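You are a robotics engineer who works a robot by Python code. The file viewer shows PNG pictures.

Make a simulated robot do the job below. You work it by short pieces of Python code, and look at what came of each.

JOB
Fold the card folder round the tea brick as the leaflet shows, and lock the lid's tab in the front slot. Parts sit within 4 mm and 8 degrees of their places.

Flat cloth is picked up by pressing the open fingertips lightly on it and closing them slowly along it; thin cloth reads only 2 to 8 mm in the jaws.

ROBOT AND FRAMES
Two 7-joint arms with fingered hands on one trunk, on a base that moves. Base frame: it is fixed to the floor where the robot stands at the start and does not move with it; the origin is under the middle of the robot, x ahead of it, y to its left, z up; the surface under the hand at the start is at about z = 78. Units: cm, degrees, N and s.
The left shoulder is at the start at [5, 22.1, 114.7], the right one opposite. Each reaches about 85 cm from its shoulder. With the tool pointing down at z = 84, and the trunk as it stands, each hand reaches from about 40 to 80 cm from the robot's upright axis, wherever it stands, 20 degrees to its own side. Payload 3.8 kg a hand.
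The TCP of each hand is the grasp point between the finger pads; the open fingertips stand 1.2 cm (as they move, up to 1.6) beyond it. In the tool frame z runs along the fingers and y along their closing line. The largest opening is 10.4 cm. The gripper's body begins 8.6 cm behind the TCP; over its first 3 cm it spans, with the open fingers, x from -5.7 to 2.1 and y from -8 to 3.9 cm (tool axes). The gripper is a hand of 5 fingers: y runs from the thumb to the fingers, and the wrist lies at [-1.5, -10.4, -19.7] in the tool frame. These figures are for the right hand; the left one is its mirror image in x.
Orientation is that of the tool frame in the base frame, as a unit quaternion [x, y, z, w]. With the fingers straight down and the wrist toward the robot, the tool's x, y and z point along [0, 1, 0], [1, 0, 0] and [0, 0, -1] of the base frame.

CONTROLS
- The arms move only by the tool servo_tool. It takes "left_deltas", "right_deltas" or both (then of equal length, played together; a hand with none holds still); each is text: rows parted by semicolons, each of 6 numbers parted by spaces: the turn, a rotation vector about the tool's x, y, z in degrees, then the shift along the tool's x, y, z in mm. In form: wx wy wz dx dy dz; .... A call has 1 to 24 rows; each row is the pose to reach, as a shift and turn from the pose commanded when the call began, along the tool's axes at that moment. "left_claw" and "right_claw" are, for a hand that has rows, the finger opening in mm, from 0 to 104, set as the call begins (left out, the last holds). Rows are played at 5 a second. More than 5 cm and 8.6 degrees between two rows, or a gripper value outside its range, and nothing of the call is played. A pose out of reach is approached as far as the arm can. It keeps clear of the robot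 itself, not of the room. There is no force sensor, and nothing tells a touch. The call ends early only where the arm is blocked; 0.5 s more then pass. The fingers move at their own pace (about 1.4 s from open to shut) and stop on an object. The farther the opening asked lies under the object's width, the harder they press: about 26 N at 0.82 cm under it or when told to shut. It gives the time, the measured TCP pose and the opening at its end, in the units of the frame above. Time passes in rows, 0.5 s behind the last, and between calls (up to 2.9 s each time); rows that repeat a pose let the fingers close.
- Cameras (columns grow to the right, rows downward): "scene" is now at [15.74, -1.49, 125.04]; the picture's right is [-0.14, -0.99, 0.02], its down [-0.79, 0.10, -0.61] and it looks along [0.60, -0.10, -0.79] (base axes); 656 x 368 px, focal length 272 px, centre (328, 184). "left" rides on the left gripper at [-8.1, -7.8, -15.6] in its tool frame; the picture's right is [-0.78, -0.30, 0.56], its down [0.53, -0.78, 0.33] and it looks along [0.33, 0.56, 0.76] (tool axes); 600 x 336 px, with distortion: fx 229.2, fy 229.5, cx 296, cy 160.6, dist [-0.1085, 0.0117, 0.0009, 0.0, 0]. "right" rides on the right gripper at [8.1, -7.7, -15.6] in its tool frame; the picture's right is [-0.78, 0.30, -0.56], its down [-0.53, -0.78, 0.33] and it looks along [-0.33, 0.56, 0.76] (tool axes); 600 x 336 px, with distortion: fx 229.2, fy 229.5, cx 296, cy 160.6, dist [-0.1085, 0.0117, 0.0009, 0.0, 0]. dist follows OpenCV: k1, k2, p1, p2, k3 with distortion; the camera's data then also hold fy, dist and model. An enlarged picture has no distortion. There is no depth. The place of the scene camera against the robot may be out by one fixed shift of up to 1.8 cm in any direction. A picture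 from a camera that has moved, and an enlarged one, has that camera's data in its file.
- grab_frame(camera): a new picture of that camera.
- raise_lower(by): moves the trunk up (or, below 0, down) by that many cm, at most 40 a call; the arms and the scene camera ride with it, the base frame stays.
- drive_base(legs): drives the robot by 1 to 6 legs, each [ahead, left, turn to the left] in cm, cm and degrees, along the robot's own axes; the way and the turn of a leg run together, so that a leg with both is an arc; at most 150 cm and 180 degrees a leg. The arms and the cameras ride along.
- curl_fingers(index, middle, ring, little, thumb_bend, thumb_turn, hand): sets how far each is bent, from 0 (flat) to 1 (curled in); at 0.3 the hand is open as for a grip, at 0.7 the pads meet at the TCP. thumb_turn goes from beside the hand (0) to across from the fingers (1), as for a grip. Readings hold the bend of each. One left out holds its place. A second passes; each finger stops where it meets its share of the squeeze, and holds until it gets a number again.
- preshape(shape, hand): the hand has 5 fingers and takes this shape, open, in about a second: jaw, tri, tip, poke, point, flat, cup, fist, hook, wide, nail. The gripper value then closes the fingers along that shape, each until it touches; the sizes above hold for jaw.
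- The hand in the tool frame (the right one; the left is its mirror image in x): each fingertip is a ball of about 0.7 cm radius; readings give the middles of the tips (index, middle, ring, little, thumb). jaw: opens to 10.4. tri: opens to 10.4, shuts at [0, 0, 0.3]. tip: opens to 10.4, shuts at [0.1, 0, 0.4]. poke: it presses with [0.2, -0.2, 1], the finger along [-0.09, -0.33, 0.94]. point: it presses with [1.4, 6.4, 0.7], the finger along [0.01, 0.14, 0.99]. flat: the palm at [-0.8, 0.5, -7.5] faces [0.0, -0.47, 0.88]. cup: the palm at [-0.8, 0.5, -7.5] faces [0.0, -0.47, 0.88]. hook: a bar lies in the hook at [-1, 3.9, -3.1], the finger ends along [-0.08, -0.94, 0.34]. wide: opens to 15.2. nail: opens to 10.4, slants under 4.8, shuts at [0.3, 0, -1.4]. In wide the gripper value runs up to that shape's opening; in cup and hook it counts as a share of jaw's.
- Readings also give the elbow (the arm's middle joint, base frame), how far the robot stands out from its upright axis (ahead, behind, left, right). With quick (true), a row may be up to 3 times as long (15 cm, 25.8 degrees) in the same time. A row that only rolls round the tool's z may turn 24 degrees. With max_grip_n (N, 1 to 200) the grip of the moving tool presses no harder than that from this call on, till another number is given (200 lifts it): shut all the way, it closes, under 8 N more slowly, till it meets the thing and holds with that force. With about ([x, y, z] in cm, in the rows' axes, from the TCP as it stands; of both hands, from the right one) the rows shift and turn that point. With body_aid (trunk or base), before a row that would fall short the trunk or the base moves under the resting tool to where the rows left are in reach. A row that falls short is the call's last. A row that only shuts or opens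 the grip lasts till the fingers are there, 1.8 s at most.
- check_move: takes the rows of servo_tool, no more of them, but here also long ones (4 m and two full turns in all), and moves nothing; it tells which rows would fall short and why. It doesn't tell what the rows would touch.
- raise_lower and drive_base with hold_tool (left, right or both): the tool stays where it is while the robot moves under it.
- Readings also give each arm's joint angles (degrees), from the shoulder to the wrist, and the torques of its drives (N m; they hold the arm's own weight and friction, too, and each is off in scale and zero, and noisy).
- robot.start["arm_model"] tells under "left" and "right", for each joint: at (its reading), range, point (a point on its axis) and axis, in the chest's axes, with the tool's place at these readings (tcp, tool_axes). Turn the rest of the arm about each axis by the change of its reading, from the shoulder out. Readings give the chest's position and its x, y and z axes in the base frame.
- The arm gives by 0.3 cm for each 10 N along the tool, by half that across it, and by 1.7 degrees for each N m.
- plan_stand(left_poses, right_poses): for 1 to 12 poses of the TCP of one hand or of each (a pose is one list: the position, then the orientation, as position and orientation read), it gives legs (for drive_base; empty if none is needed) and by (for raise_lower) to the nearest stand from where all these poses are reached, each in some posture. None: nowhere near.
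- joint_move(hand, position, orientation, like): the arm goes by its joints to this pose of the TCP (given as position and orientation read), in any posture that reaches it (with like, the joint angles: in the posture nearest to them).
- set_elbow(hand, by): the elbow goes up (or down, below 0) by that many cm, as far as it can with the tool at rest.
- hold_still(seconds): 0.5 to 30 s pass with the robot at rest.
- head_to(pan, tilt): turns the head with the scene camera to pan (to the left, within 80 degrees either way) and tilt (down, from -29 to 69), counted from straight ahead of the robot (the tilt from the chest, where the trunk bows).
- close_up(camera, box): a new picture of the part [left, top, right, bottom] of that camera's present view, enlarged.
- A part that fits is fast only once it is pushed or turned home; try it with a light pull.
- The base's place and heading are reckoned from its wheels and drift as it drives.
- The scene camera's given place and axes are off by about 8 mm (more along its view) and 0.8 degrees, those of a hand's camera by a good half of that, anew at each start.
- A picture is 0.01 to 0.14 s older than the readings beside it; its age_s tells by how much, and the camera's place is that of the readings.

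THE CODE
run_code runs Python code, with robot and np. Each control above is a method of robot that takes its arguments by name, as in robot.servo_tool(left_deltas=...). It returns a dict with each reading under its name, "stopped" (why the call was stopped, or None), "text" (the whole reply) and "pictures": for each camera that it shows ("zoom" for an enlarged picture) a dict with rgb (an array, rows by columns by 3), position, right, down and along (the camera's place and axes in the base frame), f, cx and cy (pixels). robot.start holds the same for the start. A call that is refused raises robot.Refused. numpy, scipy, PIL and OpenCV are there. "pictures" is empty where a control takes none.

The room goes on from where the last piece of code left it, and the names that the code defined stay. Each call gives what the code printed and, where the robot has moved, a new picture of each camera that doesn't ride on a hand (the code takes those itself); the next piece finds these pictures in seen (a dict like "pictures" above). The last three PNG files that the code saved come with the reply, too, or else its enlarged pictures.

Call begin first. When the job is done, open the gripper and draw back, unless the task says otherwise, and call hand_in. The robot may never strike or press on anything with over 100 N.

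Request:
begin()

```text
The code runs in /workdir/runs/start0.
t: 0.0
left_position: [49.1, 14.12, 100.1]
left_orientation: [0.707, 0.707, 0.0, 0.0]
left_opening: 10.38
left_shape: jaw
left_bend: [0.3, 0.3, 0.3, 0.3, 0.3, 0.97]
left_fingertips: [[-0.63, 5.79, 0.25], [1.16, 5.92, 0.41], [2.76, 6.01, -0.1], [4.29, 5.65, -1.89], [0.01, -5.87, 0.2]]
left_joint angles: [61.6, 41.9, -40.7, 123.7, 43.5, -103.2, 52.6]
left_joint torques: [12.33, 1.03, 6.24, 2.73, -0.64, 0.54, 0.06]
left_elbow: [24.99, 40.39, 102.61]
right_position: [52.65, -17.91, 103.43]
right_orientation: [0.707, 0.707, -0.001, -0.001]
right_opening: 10.38
right_shape: jaw
right_bend: [0.3, 0.3, 0.3, 0.3, 0.3, 0.97]
right_fingertips: [[0.6, 5.86, 0.28], [-1.11, 5.93, 0.37], [-2.83, 5.84, 0.03], [-4.25, 5.71, -1.94], [-0.01, -5.93, 0.22]]
right_joint angles: [97.9, 57.6, -75.2, 115.8, 65.1, -83.1, 57.2]
right_joint torques: [13.22, 0.08, 8.32, -0.74, -0.43, 0.45, 0.09]
right_elbow: [23.32, -45.04, 115.25]
trunk travel left (down, up): [-22.5, 23.1]
robot x, y, heading: [0.15, -0.03, -0.1]
stands out: [60.2, 31.6, 47.7, 52.3]
chest position: [1.06, 0.02, 115.26]
chest axes: [[0.99, 0.0, -0.1411], [0.0, 1.0, 0.0], [0.1411, 0.0, 0.99]]
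head pan, tilt: [-8.4, 44.5]
at 0 s; pictures: scene
```

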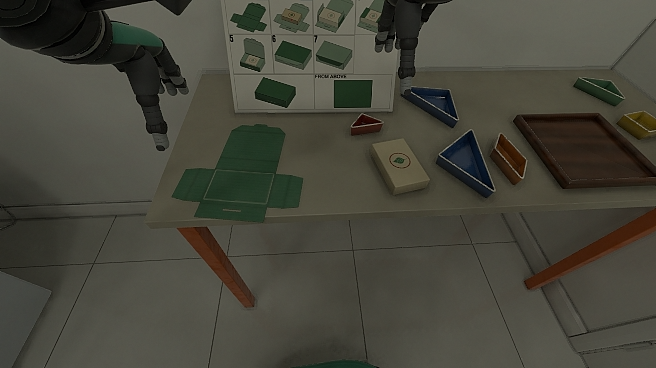

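```python
import numpy as np, json
from PIL import Image
print(robot.start.keys())
print(robot.start['arm_model'])
r=robot.head_to(pan=0,tilt=30)
r=robot.grab_frame(camera='scene')
Image.fromarray(r['pictures']['scene']['rgb']).save('a.png')
print({k:v for k,v in r['pictures']['scene'].items() if k!='rgb'})
```

```text
dict_keys(['stopped', 'text', 't', 'left_position', 'left_orientation', 'left_opening', 'left_shape', 'left_bend', 'left_fingertips', 'left_joint angles', 'left_joint torques', 'left_elbow', 'right_position', 'right_orientation', 'right_opening', 'right_shape', 'right_bend', 'right_fingertips', 'right_joint angles', 'right_joint torques', 'right_elbow', 'trunk travel left (down, up)', 'robot x, y, heading', 'stands out', 'chest position', 'chest axes', 'head pan, tilt', 'pictures', 'arm_model'])
{'left': {'at': [61.58, 41.88, -40.66, 123.69, 43.52, -103.18, 52.65], 'range': [[-66.0, 170.0], [-23.0, 147.0], [-147.0, 147.0], [2.0, 144.0], [-164.0, 164.0], [-115.0, 115.0], [-172.0, 172.0]], 'point': [[3.97, 15.21, 0.02], [3.97, 22.11, 0.02], [9.7, 27.96, -3.08], [25.29, 40.17, -8.96], [30.8, 32.9, -2.99], [36.49, 15.64, 9.93], [40.39, 15.64, 6.05]], 'axis': [[0.0, -1.0, 0.0], [0.4757, 0.0, 0.8796], [-0.6549, -0.6676, 0.3542], [0.1355, -0.5648, -0.814], [-0.2553, 0.7739, -0.5795], [-0.5609, -0.6068, -0.5632], [-0.7085, 0.0, 0.7057]], 'slides': [False, False, False, False, False, False, False], 'tcp': [49.62, 14.14, -8.12], 'tool_axes': [[-0.0001, 1.0, -0.0001], [0.99, 0.0001, 0.1412], [0.1412, 0.0, -0.99]]}, 'right': {'at': [97.9, 57.56, -75.19, 115.78, 65.11, -83.13, 57.15], 'range': [[-66.0, 170.0], [-23.0, 147.0], [-147.0, 147.0], [2.0, 144.0], [-164.0, 164.0], [-115.0, 115.0], [-172.0, 172.0]], 'point': [[3.97, -15.21, 0.02], [3.97, -22.11, 0.02], [8.62,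 -29.5, 0.67], [21.77, -45.22, 3.26], [29.06, -38.05, 7.05], [39.43, -19.45, 13.67], [43.32, -19.45, 9.79]], 'axis': [[0.0, -1.0, 0.0], [0.1378, 0.0, -0.9905], [0.5313, -0.8439, 0.0739], [-0.3469, -0.1371, 0.9278], [0.4649, 0.834, 0.2971], [0.5929, -0.5425, 0.5951], [0.7084, -0.0001, -0.7058]], 'slides': [False, False, False, False, False, False, False], 'tcp': [52.55, -17.95, -4.38], 'tool_axes': [[0.0001, 1.0, 0.0], [0.99, -0.0001, 0.141], [0.141, 0.0, -0.99]]}}
{'position': array([ 17.53,  -0.  , 127.58]), 'right': array([-4.e-04, -1.e+00,  0.e+00]), 'down': array([-6.163e-01,  2.000e-04, -7.875e-01]), 'along': array([ 7.875e-01, -3.000e-04, -6.163e-01]), 'f': 272.2, 'cx': 328.0, 'cy': 184.0, 'age_s': 0.041}
at 1 s; pictures: scene, a.png
```

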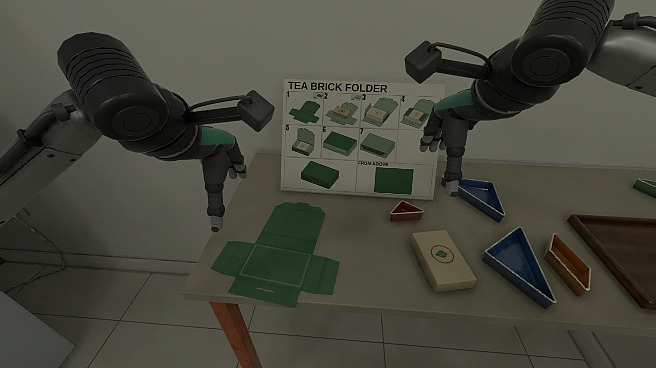

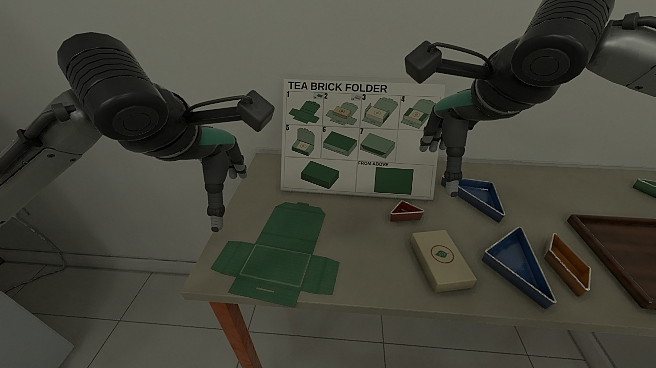

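```python
def save(p,name,gain=1.8):
    a=np.clip(p['rgb'].astype(float)*gain,0,255).astype(np.uint8)
    Image.fromarray(a).save(name)
def zoom(cam,box,name,gain=1.8):
    r=robot.close_up(camera=cam,box=box)
    p=r['pictures']['zoom']; save(p,name,gain); return p
z=zoom('scene',[275,75,450,205],'a.png'); print(z['rgb'].shape)
z=zoom('scene',[280,88,365,160],'b.png')
z=zoom('scene',[355,88,440,160],'c.png')
```

```text
(368, 656, 3)
at 1 s; pictures: a.png, b.png, c.png
```

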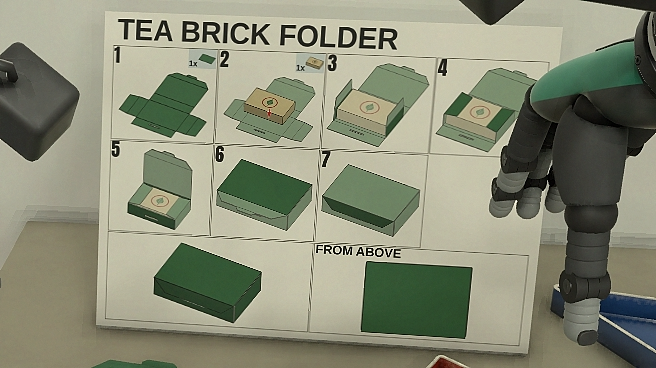

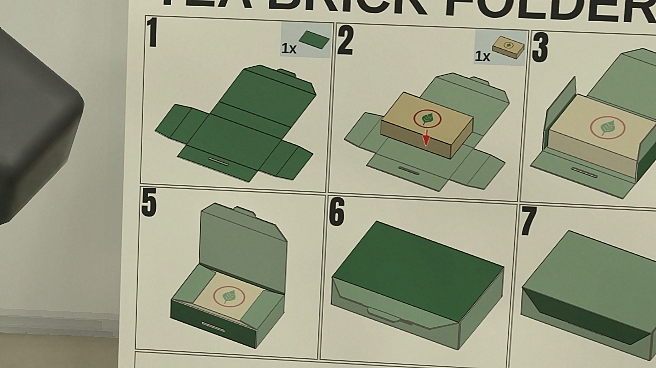

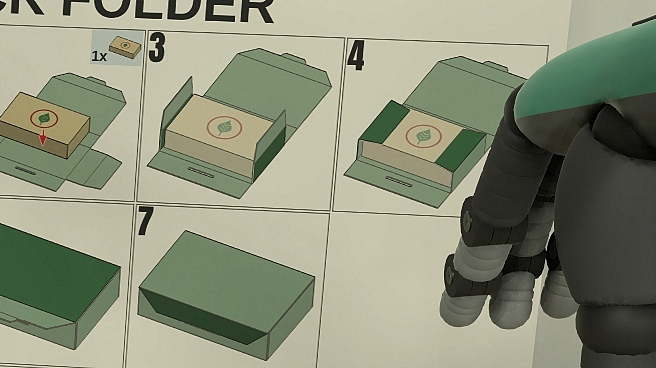

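```python
z=zoom('scene',[320,125,400,162],'a.png',2.2)
z=zoom('scene',[290,155,350,195],'b.png',2.5)
z=zoom('scene',[200,195,350,315],'c.png',2.2)
```

```text
at 1 s; pictures: a.png, b.png, c.png
```

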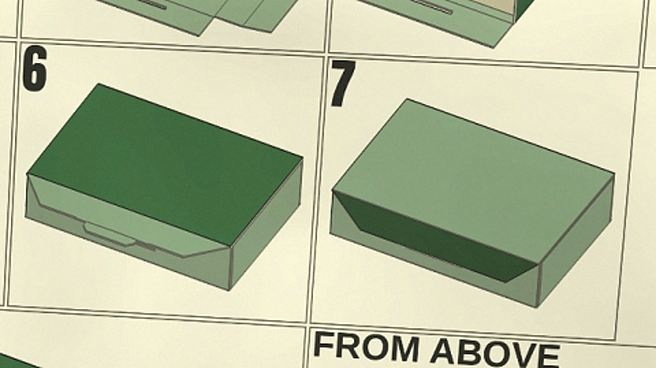

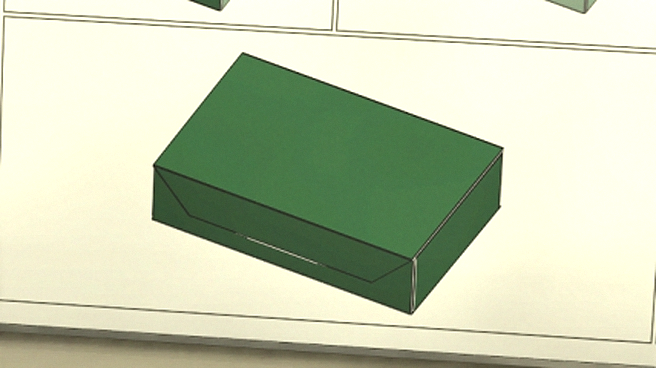

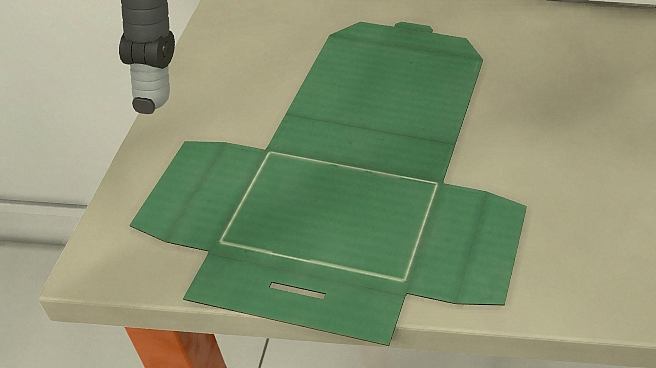

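```python
import cv2
from scipy.spatial.transform import Rotation as Ro
def ray(p,u,v):
    if 'dist' in p and p['dist'] is not None and np.any(p['dist']):
        K=np.array([[p['f'],0,p['cx']],[0,p.get('fy',p['f']),p['cy']],[0,0,1.]])
        x,y=cv2.undistortPointsIter(np.array([[[u,v]]],float),K,np.array(p['dist'],float),None,None,(3,100,1e-9))[0,0]
    else:
        x=(u-p['cx'])/p['f']; y=(v-p['cy'])/p.get('fy',p['f'])
    d=np.array(p['along'])+x*np.array(p['right'])+y*np.array(p['down'])
    return np.array(p['position'],float),d/np.linalg.norm(d)
def onz(p,u,v,z=78):
    o,d=ray(p,u,v); return o+d*(z-o[2])/d[2]
def proj(p,X):
    X=np.array(X,float)-np.array(p['position']); 
    c=np.array([X@np.array(p['right']),X@np.array(p['down']),X@np.array(p['along'])])
    x,y=c[0]/c[2],c[1]/c[2]
    if 'dist' in p and p['dist'] is not None and np.any(p['dist']):
        k1,k2,p1,p2,k3=p['dist']; r2=x*x+y*y; s=1+k1*r2+k2*r2*r2+k3*r2**3
        x,y=x*s+2*p1*x*y+p2*(r2+2*x*x), y*s+p1*(r2+2*y*y)+2*p2*x*y
    return np.array([p['f']*x+p['cx'],p.get('fy',p['f'])*y+p['cy']])
def tri(obs):
    A=np.zeros((3,3));b=np.zeros(3)
    for p,u,v in obs:
        o,d=ray(p,u,v);M=np.eye(3)-np.outer(d,d);A+=M;b+=M@o
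    X=np.linalg.solve(A,b); return X,[np.round(proj(p,X)-[u,v],1) for p,u,v in obs]
np.set_printoptions(precision=2,suppress=True,linewidth=150)
zf=z
pts=dict(bBL=(268,152),bBR=(437,183),bFR=(406,281),bFL=(220,241),fL=(183,299),fR=(390,345),sl=(270,285),sr=(325,296),L1=(184,141),L2=(130,226),R1=(526,206),R2=(505,305),lidL=(329,36),lidR=(483,60),lipL=(359,22),lipR=(467,38),tabL=(398,22),tabR=(431,26),bkL=(288,113),bkR=(456,144),tc=(40,296),te=(655,368-23))
for k,(u,v) in pts.items(): print(k,onz(zf,u,v))
zb=zoom('scene',[390,215,500,300],'a.png',2)
for c in ['left','right']:
    r=robot.grab_frame(camera=c); save(r['pictures'][c],c+'.png'); print({k:v for k,v in r['pictures'][c].items() if k!='rgb'})
```

```text
bBL [58.28 16.68 78.  ]
bBR [55.44  3.86 78.  ]
bFR [47.67  5.48 78.  ]
bFL [50.65 18.34 78.  ]
fL [46.42 19.62 78.  ]
fR [43.4   6.12 78.  ]
sl [47.39 14.27 78.  ]
sr [46.62 10.59 78.  ]
L1 [59.34 23.29 78.  ]
L2 [51.84 24.85 78.  ]
R1 [53.46 -2.52 78.  ]
R2 [46.   -0.93 78.  ]
lidL [71.04 14.04 78.  ]
lidR [68.07  0.61 78.  ]
lipL [72.86 11.66 78.  ]
lipR [70.78  2.02 78.  ]
tabL [72.86  8.19 78.  ]
tabR [72.33  5.23 78.  ]
bkL [62.16 15.92 78.  ]
bkR [59.04  2.6  78.  ]
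tc [46.63 28.84 78.  ]
te [ 43.39 -10.05  78.  ]
{'position': array([ 41.34,   5.94, 115.66]), 'right': array([-0.3 , -0.78, -0.56]), 'down': array([-0.78,  0.53, -0.33]), 'along': array([ 0.56,  0.33, -0.76]), 'f': 229.2, 'cx': 296.0, 'cy': 160.6, 'fy': 229.5, 'dist': array([-0.11,  0.01,  0.  ,  0.  ,  0.  ]), 'model': 'radial', 'age_s': 0.032}
{'position': array([ 44.67,  -9.76, 118.95]), 'right': array([ 0.3 , -0.78,  0.56]), 'down': array([-0.78, -0.53, -0.33]), 'along': array([ 0.55, -0.34, -0.76]), 'f': 229.2, 'cx': 296.0, 'cy': 160.6, 'fy': 229.5, 'dist': array([-0.11,  0.01,  0.  ,  0.  ,  0.  ]), 'model': 'radial', 'age_s': 0.036}
at 1 s; pictures: a.png, left.png, right.png
```

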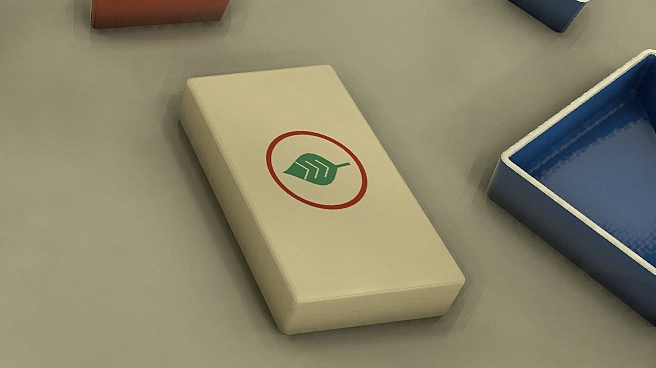

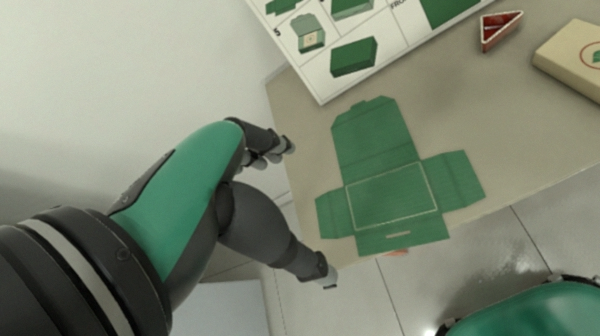

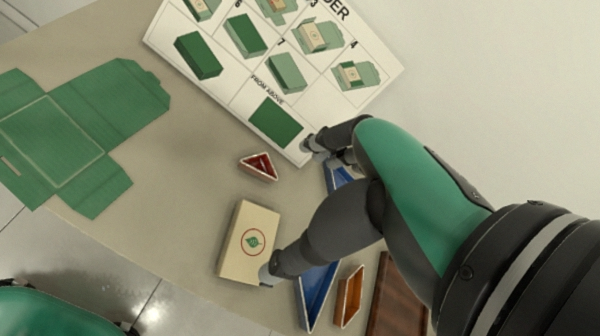

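```python
zr1=zoom('right',[165,0,285,85],'a.png',1.3)
zr2=zoom('right',[290,10,390,100],'b.png',1.3)
zl1=zoom('left',[300,90,500,265],'c.png',1.3)
```

```text
at 1 s; pictures: a.png, b.png, c.png
```

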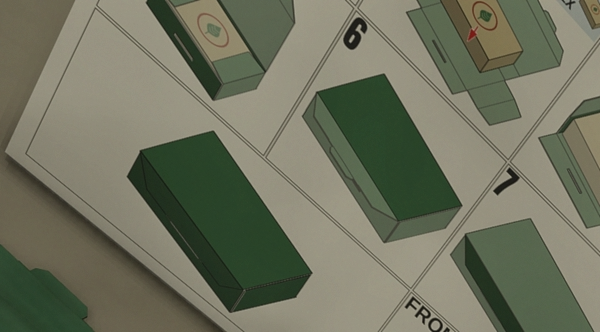

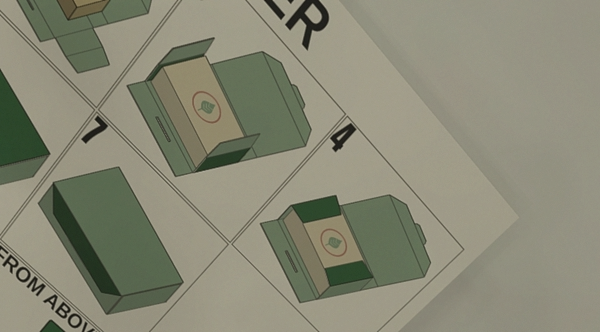

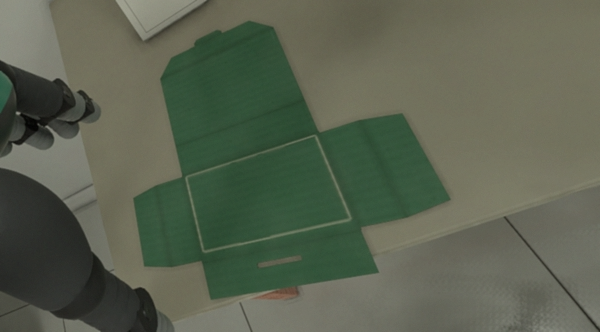

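```python
zt=zoom('scene',[265,195,335,235],'a.png',2.2)
zs=zoom('scene',[225,268,310,312],'b.png',2.2)
z6=zoom('scene',[318,130,362,160],'c.png',2.2)
```

```text
at 1 s; pictures: a.png, b.png, c.png
```

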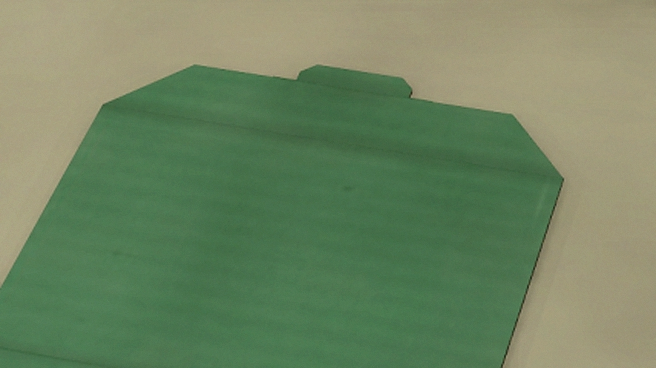

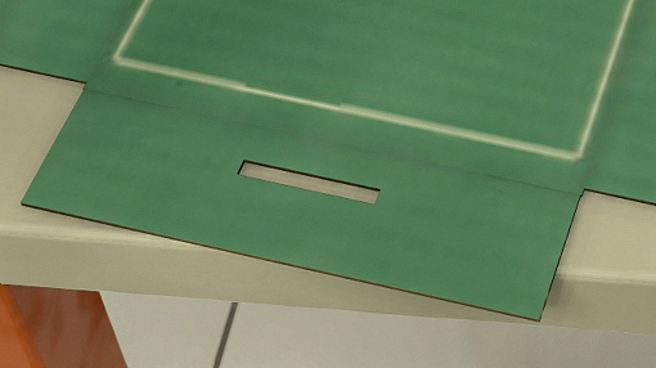

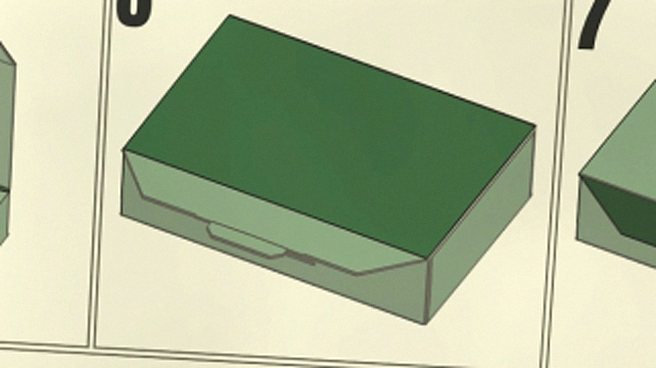

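```python
S={}
def upd(r):
    global S
    for k,v in r.items():
        if k not in('pictures','text'): S[k]=v
    return r
r=upd(robot.head_to(pan=50,tilt=50))
print(r['text'])
p=robot.grab_frame(camera='scene')['pictures']['scene']; save(p,'a.png')
r=upd(robot.head_to(pan=0,tilt=69))
p=robot.grab_frame(camera='scene')['pictures']['scene']; save(p,'b.png')
r=upd(robot.head_to(pan=12,tilt=48))
```

```text
t: 2.8
left_position: [49.1, 14.12, 100.1]
left_orientation: [0.707, 0.707, 0.0, 0.0]
left_opening: 10.38
left_shape: jaw
left_bend: [0.3, 0.3, 0.3, 0.3, 0.3, 0.97]
left_fingertips: [[-0.63, 5.79, 0.25], [1.16, 5.92, 0.41], [2.76, 6.01, -0.1], [4.29, 5.65, -1.89], [0.01, -5.87, 0.2]]
left_joint angles: [61.6, 41.9, -40.7, 123.7, 43.5, -103.2, 52.7]
left_joint torques: [12.67, 1.29, 5.73, 2.92, -0.68, 0.49, -0.01]
left_elbow: [24.99, 40.39, 102.61]
right_position: [52.65, -17.91, 103.43]
right_orientation: [0.707, 0.707, -0.001, -0.001]
right_opening: 10.38
right_shape: jaw
right_bend: [0.3, 0.3, 0.3, 0.3, 0.3, 0.97]
right_fingertips: [[0.6, 5.86, 0.28], [-1.11, 5.93, 0.37], [-2.83, 5.84, 0.03], [-4.25, 5.71, -1.94], [-0.01, -5.93, 0.22]]
right_joint angles: [97.9, 57.6, -75.2, 115.8, 65.1, -83.1, 57.1]
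right_joint torques: [13.33, 0.09, 8.58, -0.92, -0.46, 0.43, 0.07]
right_elbow: [23.32, -45.04, 115.25]
trunk travel left (down, up): [-22.5, 23.1]
robot x, y, heading: [0.15, -0.03, -0.1]
stands out: [60.1, 31.6, 47.7, 52.3]
chest position: [1.06, 0.02, 115.26]
chest axes: [[0.99, 0.0, -0.1411], [0.0, 1.0, 0.0], [0.1411, 0.0, 0.99]]
head pan, tilt: [50.1, 50.0]
at 6 s; pictures: scene, a.png, b.png
```

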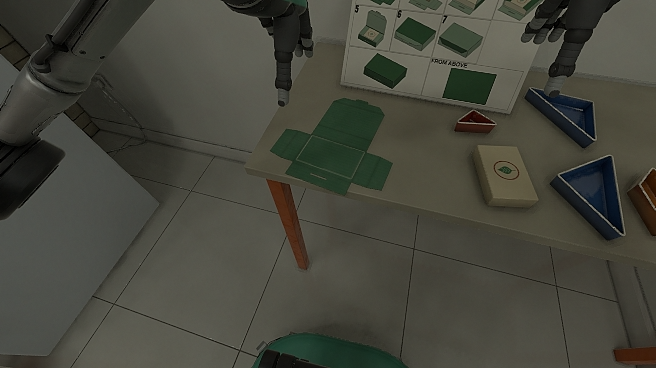

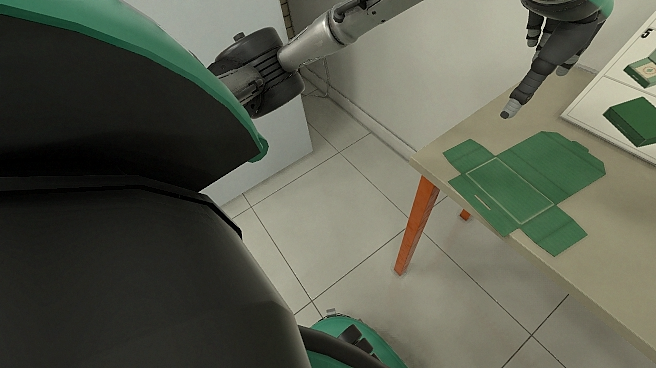

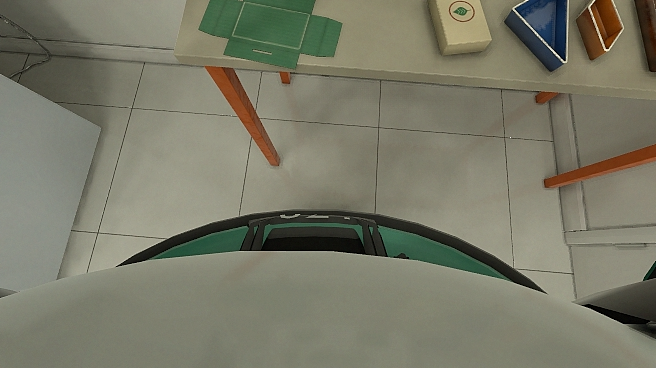

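```python
from scipy.spatial.transform import Slerp
CMD={}
def meas(h): return np.array(S[h+'_position'],float), Ro.from_quat(S[h+'_orientation'])
def sync(h=None):
    for k in ([h] if h else ['left','right']): CMD[k]=meas(k)
sync()
def interp(P0,P1,n):
    sl=Slerp([0,1],Ro.concatenate([P0[1],P1[1]]))
    return [(P0[0]+(np.array(P1[0])-P0[0])*t, sl(t)) for t in np.arange(1,n+1)/n]
def nsteps(P0,P1,cm,deg):
    return max(1,int(np.ceil(max(np.linalg.norm(np.array(P1[0])-P0[0])/cm, np.degrees((P0[1].inv()*P1[1]).magnitude())/deg)-1e-6)))
def rows(h,poses):
    p0,R0=CMD[h]; out=[]
    for p,R in poses:
        w=np.degrees((R0.inv()*R).as_rotvec()); d=R0.inv().apply(np.array(p)-p0)*10
        out.append(' '.join('%.3f'%x for x in list(w)+list(d)))
    return '; '.join(out)
def play(L=None,R=None,lc=None,rc=None,verbose=True,**kw):
    n=len(L) if L is not None else len(R)
    for i in range(0,n,24):
        a=dict(kw)
        if L is not None:
            a['left_deltas']=rows('left',L[i:i+24])
            if lc is not None and i==0: a['left_claw']=lc
        if R is not None:
            a['right_deltas']=rows('right',R[i:i+24])
            if rc is not None and i==0: a['right_claw']=rc
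        r=upd(robot.servo_tool(**a))
        if L is not None: CMD['left']=(np.array(L[i:i+24][-1][0],float),L[i:i+24][-1][1])
        if R is not None: CMD['right']=(np.array(R[i:i+24][-1][0],float),R[i:i+24][-1][1])
        if r['stopped']:
            print('STOPPED',r['stopped']); 
            for h,X in(('left',L),('right',R)):
                if X is not None: print(h,'cmd',CMD[h][0],'meas',meas(h)[0]); sync(h)
            return r
    if verbose:
        for h,X in(('left',L),('right',R)):
            if X is not None:
                m=meas(h); print(h,'at',m[0],'err',m[0]-CMD[h][0],'rot %.1f'%np.degrees((CMD[h][1].inv()*m[1]).magnitude()),'open',S[h+'_opening'])
    return r
def path(h,wps,cm=3,deg=7):
    P=CMD[h]; out=[]
    for W in wps:
        W=(np.array(W[0],float),W[1] if W[1] is not None else P[1])
        out+=interp(P,W,nsteps(P,W,cm,deg)); P=W
    return out
def go(h,p,R=None,cm=3,deg=7,claw=None,**kw):
    ps=path(h,[(p,R)],cm,deg)
    return play(L=ps,lc=claw,**kw) if h=='left' else play(R=ps,rc=claw,**kw)
def gow(h,wps,cm=3,deg=7,claw=None,**kw):
    ps=path(h,wps,cm,deg)
    return play(L=ps,lc=claw,**kw) if h=='left' else play(R=ps,rc=claw,**kw)
def chk(h,wps,cm=4.5,deg=8):
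    ps=[(np.array(p,float),R if R is not None else CMD[h][1]) for p,R in wps]
    r=robot.check_move(**{h+'_deltas':rows(h,ps)}); return r
R0=Ro.from_quat([0.70711,0.70711,0,0])
def Rz(a): return Ro.from_euler('z',a,degrees=True)
def Ry(a): return Ro.from_euler('y',a,degrees=True)
def Rx(a): return Ro.from_euler('x',a,degrees=True)
r=chk('right',[([52,-10,95],Rz(30)*R0)]); print(r['text'])
print(onz(p,101,127,0),onz(p,56,290,0),onz(p,278,165,0))
```

```text
every row is in reach
right fingertips at the last pose, as now bent (base frame): [[56.6, -6.6, 94.8], [57.5, -8.0, 94.7], [58.4, -9.5, 95.1], [59.0, -10.9, 97.0], [46.8, -13.0, 94.8]]
[ 68.34 110.    -0.  ] [ -5.91 114.77   0.  ] [49.32 23.51  0.  ]
at 6 s; pictures: scene
```

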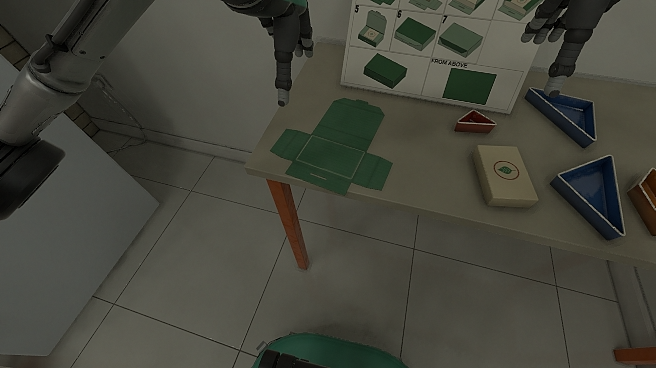

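```python
r=upd(robot.drive_base(legs=[[-3.6,24,0],[0,0,-13]])); print(r['text']); sync()
r=upd(robot.head_to(pan=0,tilt=42))
```

```text
t: 8.5
left_position: [47.47, 27.33, 100.12]
left_orientation: [0.782, 0.624, 0.0, 0.001]
left_opening: 10.38
left_shape: jaw
left_bend: [0.3, 0.3, 0.3, 0.3, 0.3, 0.97]
left_fingertips: [[-0.63, 5.79, 0.25], [1.16, 5.92, 0.41], [2.76, 6.01, -0.1], [4.29, 5.65, -1.89], [0.01, -5.87, 0.2]]
left_joint angles: [61.6, 41.9, -40.7, 123.7, 43.5, -103.2, 52.6]
left_joint torques: [11.79, 1.84, 6.67, 3.41, -0.57, 0.6, 0.04]
left_elbow: [29.47, 58.06, 103.06]
right_position: [43.72, -4.67, 103.45]
right_orientation: [0.781, 0.624, 0.001, 0.0]
right_opening: 10.38
right_shape: jaw
right_bend: [0.3, 0.3, 0.3, 0.3, 0.3, 0.97]
right_fingertips: [[0.6, 5.86, 0.28], [-1.11, 5.93, 0.37], [-2.83, 5.84, 0.03], [-4.25, 5.71, -1.94], [-0.01, -5.93, 0.22]]
right_joint angles: [97.9, 57.5, -75.2, 115.7, 65.1, -83.1, 57.1]
right_joint torques: [13.68, -0.26, 8.29, -1.22, -0.49, 0.3, 0.1]
right_elbow: [8.77, -24.81, 115.58]
trunk travel left (down, up): [-22.5, 23.1]
robot x, y, heading: [-3.66, 24.5, -12.9]
stands out: [60.2, 37.2, 47.7, 52.2]
chest position: [-2.57, 24.24, 115.19]
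chest axes: [[0.9653, -0.2199, -0.1412], [0.222, 0.975, -0.0007], [0.1378, -0.0307, 0.99]]
head pan, tilt: [12.1, 48.1]
at 10 s; pictures: scene
```

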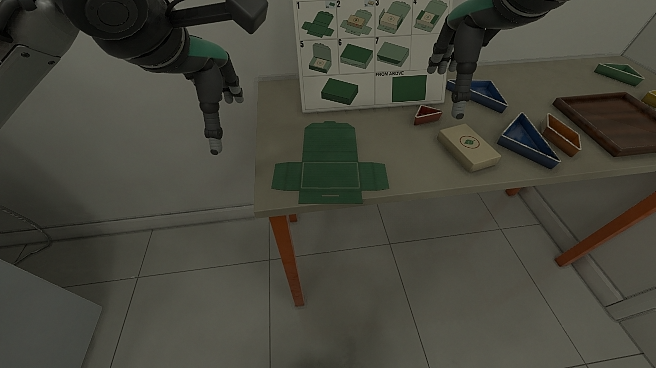

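```python
OW=np.array([53.,11.,78.]); RW=Rz(-13)
def toW(p): return RW.inv().apply(np.array(p,float)-OW)
def frW(p): return RW.apply(np.array(p,float))+OW
def meas(h): return toW(S[h+'_position']), RW.inv()*Ro.from_quat(S[h+'_orientation'])
sync()
PICS={}
def conv(p,cam,r):
    q=dict(p); q['position']=toW(p['position'])
    for k in('right','down','along'): q[k]=RW.inv().apply(np.array(p[k],float))
    q['cam']=cam
    if cam!='scene': q['tool']=meas(cam)
    return q
def grab(cam,name=None,gain=1.6):
    r=upd(robot.grab_frame(camera=cam)); p=conv(r['pictures'][cam],cam,r)
    if name: save(p,name+'.png',gain); PICS[name]=p
    return p
def zoom(cam,box,name=None,gain=1.8):
    r=upd(robot.close_up(camera=cam,box=[int(round(x)) for x in box])); p=conv(r['pictures']['zoom'],cam,r)
    if name: save(p,name+'.png',gain); PICS[name]=p
    return p
def onz(p,u,v,z=0):
    o,d=ray(p,u,v); return o+d*(z-o[2])/d[2]
def look(cam,X,half,name=None,gain=1.8):
    p=grab(cam); c=proj(p,X); H,Wd=p['rgb'].shape[:2]
    dist=np.linalg.norm(np.array(X)-p['position']); hw=p['f']*half/dist; hh=hw*H/Wd
    box=[max(0,c[0]-hw),max(0,c[1]-hh),min(Wd,c[0]+hw),min(H,c[1]+hh)]
    return zoom(cam,box,name,gain)
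print(CMD['left'][0],CMD['right'][0])
go('left',[-4,8,16],R0); go('right',[-4,-14,16],R0)
a=look('scene',[4,0,0],22,'s1',2.2)
b=look('left',[4,0,0],20,'l1',1.6)
c=look('right',[4,0,0],20,'r1',1.6)
```

```text
[-9.1  14.64 22.13] [ -5.51 -17.39  25.45]
left at [-4.02  7.91 15.98] err [-0.02 -0.09 -0.02] rot 0.2 open 10.38
right at [ -4.09 -14.19  15.96] err [-0.09 -0.19 -0.04] rot 0.3 open 10.36
at 12 s; pictures: scene, s1.png, l1.png, r1.png
```

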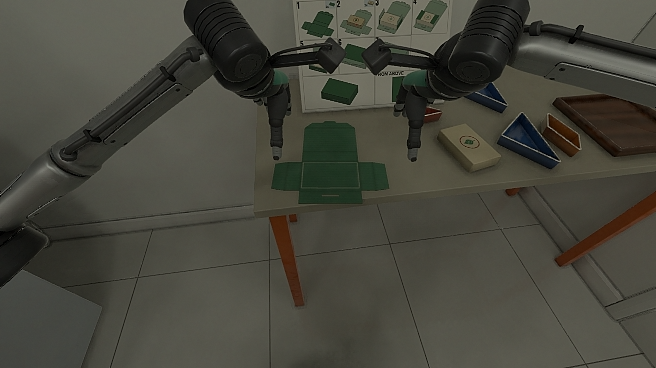

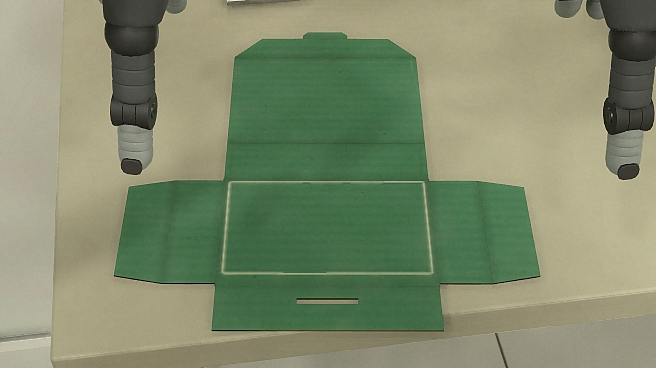

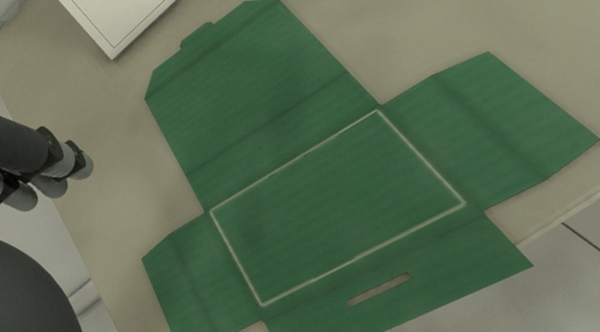

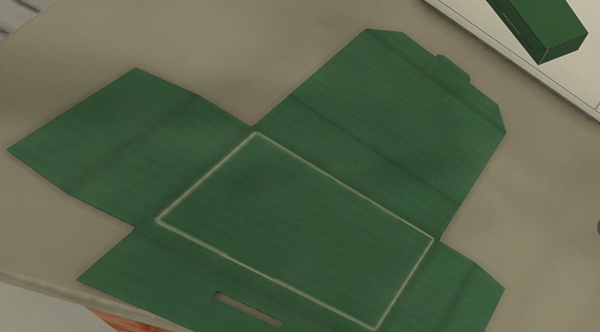

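```python
s1,l1,r1=PICS['s1'],PICS['l1'],PICS['r1']
O=dict(BL=[(s1,229,182),(l1,210,211),(r1,257,132)],BR=[(s1,425,182),(l1,378,110),(r1,434,238)],FR=[(s1,432,273),(l1,466,204),(r1,374,329)],FL=[(s1,222,273),(l1,262,305),(r1,157,220)],
 RB=[(s1,524,187),(l1,488,51),(r1,505,289)],RF=[(s1,540,276),(l1,599,140)],LB=[(s1,128,187),(l1,141,259),(r1,135,67)],LF=[(s1,114,276),(r1,7,149)],fL=[(s1,212,330),(r1,77,280)],fR=[(s1,444,331),(l1,534,265)],lidL=[(s1,235,57),(l1,145,97),(r1,366,29)],lidR=[(s1,416,57),(r1,506,132)])
for k,o in O.items():
    print(k,*tri(o),'|',[onz(p,u,v)[:2] for p,u,v in o])
```

```text
BL [ 3.88  5.94 -0.07] [array([11.2,  3.7]), array([-7.7,  3. ]), array([-1.5, -2.8])] | [array([4.16, 6.71]), array([3.73, 5.31]), array([3.73, 5.74])]
BR [ 3.24 -6.89  1.13] [array([ 8.8, -1.2]), array([-6.1,  2.8]), array([-3.6, -0.5])] | [array([ 4.23, -6.47]), array([ 3.74, -7.51]), array([ 3.93, -7.16])]
FR [-4.26 -6.91  0.89] [array([10.2, -1.2]), array([-7.7,  3.8]), array([-3.8, -1.1])] | [array([-3.64, -6.41]), array([-4.05, -7.52]), array([-3.99, -7.17])]
FL [-3.99  5.85  0.01] [array([12.3,  3.4]), array([-8.6,  3.7]), array([-1.9, -3.5])] | [array([-3.72,  6.63]), array([-4.02,  5.24]), array([-4.11,  5.67])]
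RB [  2.61 -13.17   1.44] [array([ 7.4, -2.2]), array([-3.4,  2.9]), array([-3.7, -1.2])] | [array([  3.8 , -13.06]), array([  3.35, -14.01]), array([  3.39, -13.82])]
RF [ -4.52 -13.12   1.1 ] [array([ 5.3, -2.6]), array([-6.4,  6. ])] | [array([ -3.84, -13.08]), array([ -4.14, -13.97])]
LB [ 3.57 12.8  -0.43] [array([10.3,  5.4]), array([-7.8,  2.9]), array([ 1.1, -2.7])] | [array([ 3.65, 13.44]), array([ 3.23, 11.92]), array([ 3.17, 12.46])]
LF [-4.04 13.03 -0.4 ] [array([5.4, 4.6]), array([-6.2, -8.5])] | [array([-3.99, 13.31]), array([-4.37, 12.34])]
fL [-8.25  6.5  -0.14] [array([7.1, 4.1]), array([-7.7, -8. ])] | [array([-8.07,  6.92]), array([-8.46,  5.96])]
fR [-8.36 -7.22  0.64] [array([ 8.2, -2.1]), array([-9.7,  6.3])] | [array([-8.06, -6.82]), array([-8.21, -7.88])]
lidL [17.14  6.36 -0.15] [array([9.8, 3.4]), array([-6.9,  3.9]), array([ 0.7, -1.7])] | [array([17.36,  7.11]), array([16.89,  5.59]), array([16.8 ,  6.24])]
lidR [17.13 -6.95  0.07] [array([4.7, 1.9]), array([-2.4, -3.7])] | [array([17.44, -6.62]), array([17.  , -7.31])]
at 12 s; pictures: none, as the robot has not moved
```

```python
CP={'left':np.array([-8.1,-7.8,-15.6]),'right':np.array([8.1,-7.7,-15.6])}
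CAL=[]
def reach(h,p,R):
    t=chk(h,[(p,R)])['text']; return t.startswith('every row'),t
def calposes(h):
    s=1 if h=='left' else -1
    out=[]
    for yaw,pit,rol,p in [(0,0,0,(-6,12,18)),(-30,0,0,(-2,12,14)),(-60,0,0,(4,12,14)),(-60,-25,0,(6,14,16)),(-30,-25,0,(-8,14,14)),(-30,15,0,(-4,8,18)),(10,0,-20,(-4,14,14)),(-20,0,20,(-4,6,16)),(-85,0,0,(8,8,14))]:
        R=Rz(s*yaw)*Ry(pit)*Rx(s*rol)*R0
        out.append((np.array([p[0],s*p[1],p[2]],float),R))
    return out
go('right',[-6,-28,22],R0)
for p,R in calposes('left'):
    ok,t=reach('left',p,R); print(ok, '' if ok else t[:300])
for p,R in calposes('right'):
    ok,t=reach('right',p,R); print(ok, '' if ok else t[:300])
```

```text
right at [ -6.18 -27.92  22.01] err [-0.18  0.08  0.01] rot 0.3 open 10.36
True 
True 
True 
True 
True 
True 
True 
True 
True 
True 
True 
True 
True 
True 
True 
True 
True 
True
at 14 s; pictures: scene
```

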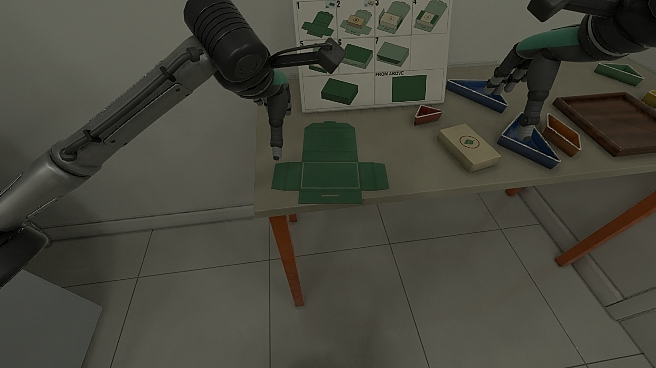

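```python
for h in ['left','right']:
    for i,(p,R) in enumerate(calposes(h)):
        r=go(h,p,R,verbose=False)
        if r['stopped']: break
        upd(robot.hold_still(seconds=0.5))
        CAL.append(look(h,[3,0,0],20))
    s=1 if h=='left' else -1
    go(h,[-6,26*s,22],R0)
CAL.append(look('scene',[4,0,0],22))
def sheet(ps,name,cols=3,w=400,gain=1.6):
    ims=[cv2.resize(np.clip((p['rgb'] if isinstance(p,dict) else p)*float(gain),0,255).astype(np.uint8),(w,int(w*0.56)),interpolation=cv2.INTER_AREA) for p in ps]
    while len(ims)%cols: ims.append(np.zeros_like(ims[0]))
    Image.fromarray(np.vstack([np.hstack(ims[i:i+cols]) for i in range(0,len(ims),cols)])).save(name+'.png')
sheet(CAL,'a',4,360)
```

```text
left at [-5.98 26.07 21.98] err [ 0.02  0.07 -0.02] rot 0.3 open 10.38
right at [ -6.04 -26.22  22.11] err [-0.04 -0.22  0.11] rot 0.3 open 10.36
at 61 s; pictures: scene, a.png
```

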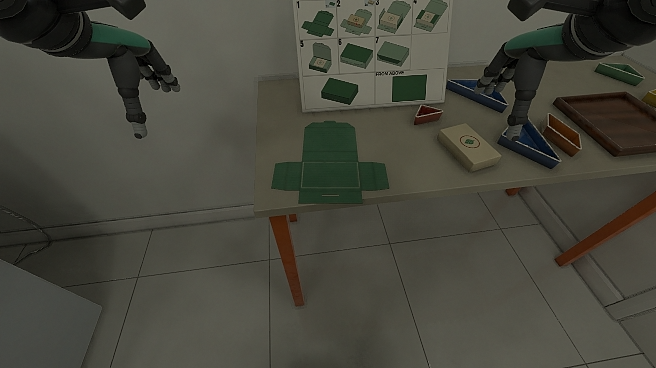

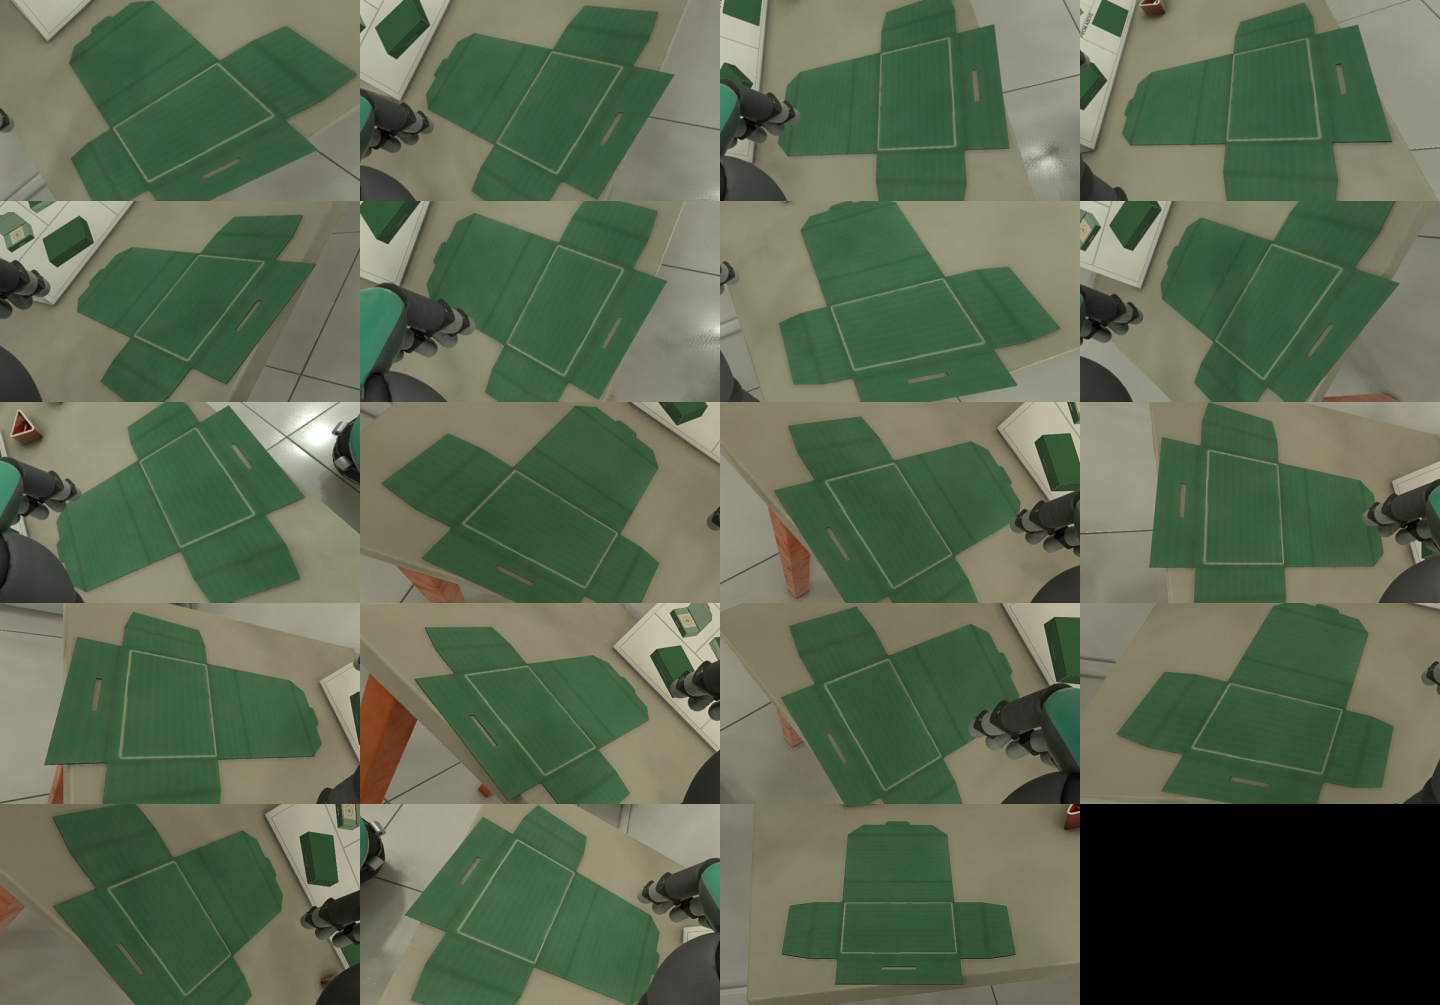

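```python
from scipy.optimize import least_squares
def projN(p,X):
    X=np.atleast_2d(np.array(X,float))-np.array(p['position'])
    c=np.stack([X@p['right'],X@p['down'],X@p['along']],1); x=c[:,0]/c[:,2]; y=c[:,1]/c[:,2]
    if p.get('dist') is not None and np.any(p['dist']):
        k1,k2,p1,p2,k3=p['dist']; r2=x*x+y*y; s=1+k1*r2+k2*r2*r2+k3*r2**3
        x,y=x*s+2*p1*x*y+p2*(r2+2*x*x), y*s+p1*(r2+2*y*y)+2*p2*x*y
    return np.stack([p['f']*x+p['cx'],p.get('fy',p['f'])*y+p['cy']],1)
def rect(p,x0=-11,x1=23,y0=-16,y1=16,z=0,s=20):
    xs=x1-np.arange(int((x1-x0)*s))/s; ys=y1-np.arange(int((y1-y0)*s))/s
    XX,YY=np.meshgrid(xs,ys,indexing='ij')
    uv=projN(p,np.stack([XX.ravel(),YY.ravel(),np.full(XX.size,z)],1)).astype(np.float32)
    u=uv[:,0].reshape(XX.shape); v=uv[:,1].reshape(XX.shape)
    H,Wd=p['rgb'].shape[:2]
    return cv2.remap(p['rgb'],u,v,cv2.INTER_CUBIC),(u>2)&(u<Wd-3)&(v>2)&(v<H-3)
def green(im):
    im=im.astype(np.float32); return np.clip(((im[...,1]-im[...,0])/(im[...,1]+im[...,0]+5)),0,0.25)
ref,_=rect(CAL[-1]); gref=green(ref)
near=cv2.dilate((gref>0.12).astype(np.uint8),np.ones((41,41),np.uint8)); near[:40]=0
grid=np.array([[x,y] for x,y in [(4,6.5),(4,-6.5),(-4,6.5),(-4,-6.5),(-8,6.5),(-8,-6.5),(0,12.5),(0,-12.5),(16,6),(16,-6),(0,0),(9,0)]],float)
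OBS=[]
for i,p in enumerate(CAL):
    im,m=rect(p); g=green(im)
    dark=cv2.dilate(((im.astype(int).sum(2)<110)&(g<0.1)&m).astype(np.uint8),np.ones((31,31),np.uint8))
    mask=(cv2.erode(m.astype(np.uint8),np.ones((15,15),np.uint8))*near*(1-dark)).astype(np.uint8)
    Hm=np.eye(3,dtype=np.float32)
    for sg in (8,4,1.5):
        cc,Hm=cv2.findTransformECC(cv2.GaussianBlur(gref,(0,0),sg),cv2.GaussianBlur(g,(0,0),sg),Hm,cv2.MOTION_HOMOGRAPHY,(3,60,1e-6),mask,1)
    q=np.stack([(16-grid[:,1])*20,(23-grid[:,0])*20],1)
    q2=cv2.perspectiveTransform(q[None].astype(np.float32),Hm)[0]
    XY=np.stack([23-q2[:,1]/20,16-q2[:,0]/20,np.zeros(len(q))],1)
    uv=projN(p,XY); ok=(uv[:,0]>0)&(uv[:,0]<p['rgb'].shape[1])&(uv[:,1]>0)&(uv[:,1]<p['rgb'].shape[0])
    OBS.append((p,uv,ok)); print(i,p['cam'],round(cc,3),XY[10,:2],ok.sum())
```

```text
0 left 0.997 [-0.43 -1.02] 11
1 left 0.996 [-0.52 -1.15] 11
2 left 0.995 [-0.44 -1.06] 11
3 left 0.996 [-0.43 -1.01] 12
4 left 0.995 [-0.51 -1.16] 12
5 left 0.995 [-0.47 -1.15] 11
6 left 0.997 [-0.4  -1.16] 11
7 left 0.996 [-0.31 -1.14] 10
8 left 0.994 [-0.55 -1.12] 12
9 right 0.996 [-0.17 -0.7 ] 11
10 right 0.996 [-0.33 -0.66] 10
11 right 0.994 [-0.52 -0.66] 11
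12 right 0.996 [-0.42 -0.84] 11
13 right 0.996 [-0.29 -0.65] 11
14 right 0.996 [-0.39 -0.71] 10
15 right 0.996 [-0.23 -0.62] 11
16 right 0.995 [-0.44 -0.79] 10
17 right 0.996 [-0.55 -0.89] 11
18 scene 1.0 [0. 0.] 12
at 61 s; pictures: none, as the robot has not moved
```

```python
OFF={'left':np.zeros(6),'right':np.zeros(6),'scene':np.zeros(6)}
def fix(p,off=None):
    if p.get('fixed') and off is None: return p
    off=OFF[p['cam']] if off is None else off
    q=dict(p); 
    if p['cam']=='scene': B=Ro.identity()
    else: B=p['tool'][1]
    q['position']=p['position']+B.apply(off[:3])
    D=Ro.from_rotvec(B.apply(np.radians(off[3:])))
    for k in('right','down','along'): q[k]=D.apply(p[k])
    q['fixed']=True
    return q
def res(x):
    off={'left':x[0:6],'right':x[6:12],'scene':x[12:18]}
    G=x[21:].reshape(-1,2); P=np.c_[G,x[18]+x[19]*G[:,0]*0.01+x[20]*G[:,1]*0.01]
    out=[]
    for p,uv,ok in OBS:
        q=fix(p,off[p['cam']]); d=np.linalg.norm(P-q['position'],axis=1)
        e=(projN(q,P)-uv)*(d/p['f'])[:,None]
        out.append(e[ok].ravel()/0.05*(3 if p['cam']=='scene' else 1))
    out.append(x[:12]/0.6); out.append(x[12:18]/1.2); out.append(x[19:21]/0.3)
    return np.concatenate(out)
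x0=np.r_[np.zeros(21),grid.ravel()]
sol=least_squares(res,x0); x=sol.x
print('left',x[:6],'right',x[6:12],'scene',x[12:18],'plane',x[18:21]); print(x[21:].reshape(-1,2).T)
print('rms cm',np.sqrt(np.mean(sol.fun[:-20]**2))*0.05)
cov=np.linalg.inv(sol.jac.T@sol.jac); print(np.sqrt(np.diag(cov))[:23])
for k,o in zip(['left','right','scene'],[x[:6],x[6:12],x[12:18]]): OFF[k]=o
ZT=x[18]
for p,uv,ok in OBS:
    q=fix(p); print(p['cam'],onz(q,*uv[10],ZT)[:2],end='; ')
```

```text
left [ 0.33 -0.03 -0.02 -0.11 -0.41 -0.23] right [-0.1   0.11  0.06  0.19 -0.16  0.26] scene [ 0.35 -0.68 -0.81 -0.34 -0.1  -0.04] plane [ 0.12 -0.12 -0.17]
[[  3.58   3.63  -4.29  -4.26  -8.23  -8.19  -0.37  -0.3   15.4   15.46  -0.34   8.53]
 [  5.4   -7.37   5.4   -7.36   5.41  -7.35  11.29 -13.25   4.91  -6.89  -0.98  -0.98]]
rms cm 0.07196238725697515
[0.04 0.04 0.03 0.07 0.06 0.05 0.05 0.04 0.03 0.07 0.07 0.05 0.07 0.11 0.09 0.09 0.08 0.06 0.01 0.11 0.12 0.01 0.01]
left [-0.39 -0.87]; left [-0.41 -0.99]; left [-0.27 -0.97]; left [-0.32 -0.95]; left [-0.48 -1.01]; left [-0.37 -0.99]; left [-0.42 -0.98]; left [-0.22 -1.01]; left [-0.36 -1.11]; right [-0.25 -0.97]; right [-0.29 -0.93]; right [-0.34 -0.88]; right [-0.25 -1.07]; right [-0.33 -0.96]; right [-0.36 -0.97]; right [-0.36 -0.9 ]; right [-0.41 -1.01]; right [-0.31 -1.  ]; scene [-0.32 -0.97];
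at 61 s; pictures: none, as the robot has not moved
```

```python
_conv=conv
def conv(p,cam,r): return fix(_conv(p,cam,r))
def gridimg(p,x0,x1,y0,y1,z,s,name,gain=2.2,step=1):
    im,m=rect(p,x0,x1,y0,y1,z,s); im=np.clip(im*float(gain),0,255).astype(np.uint8).copy()
    for X in np.arange(np.ceil(x0),x1,step):
        v=int(round((x1-X)*s)); cv2.line(im,(0,v),(8,v),(255,255,0),1); cv2.putText(im,'%g'%X,(10,v+4),0,0.35,(255,255,0),1)
        for Y in np.arange(np.ceil(y0),y1,step): cv2.circle(im,(int(round((y1-Y)*s)),v),1,(255,0,0),-1)
    for Y in np.arange(np.ceil(y0),y1,step):
        u=int(round((y1-Y)*s)); cv2.line(im,(u,0),(u,8),(255,255,0),1); cv2.putText(im,'%g'%Y,(u-6,20),0,0.35,(255,255,0),1)
    if name: Image.fromarray(im).save(name+'.png')
    return im
gridimg(fix(CAL[-1]),-11,22,-16,16,0.12,30,'a')
a=look('scene',[18,-1,0],8); gridimg(a,15,21.5,-8.5,7,0.12,70,'b')
a=look('scene',[-6,-1,0],8); gridimg(a,-10,-3,-8.5,7,0.12,70,'c');
```

```text
at 61 s; pictures: a.png, b.png, c.png
```

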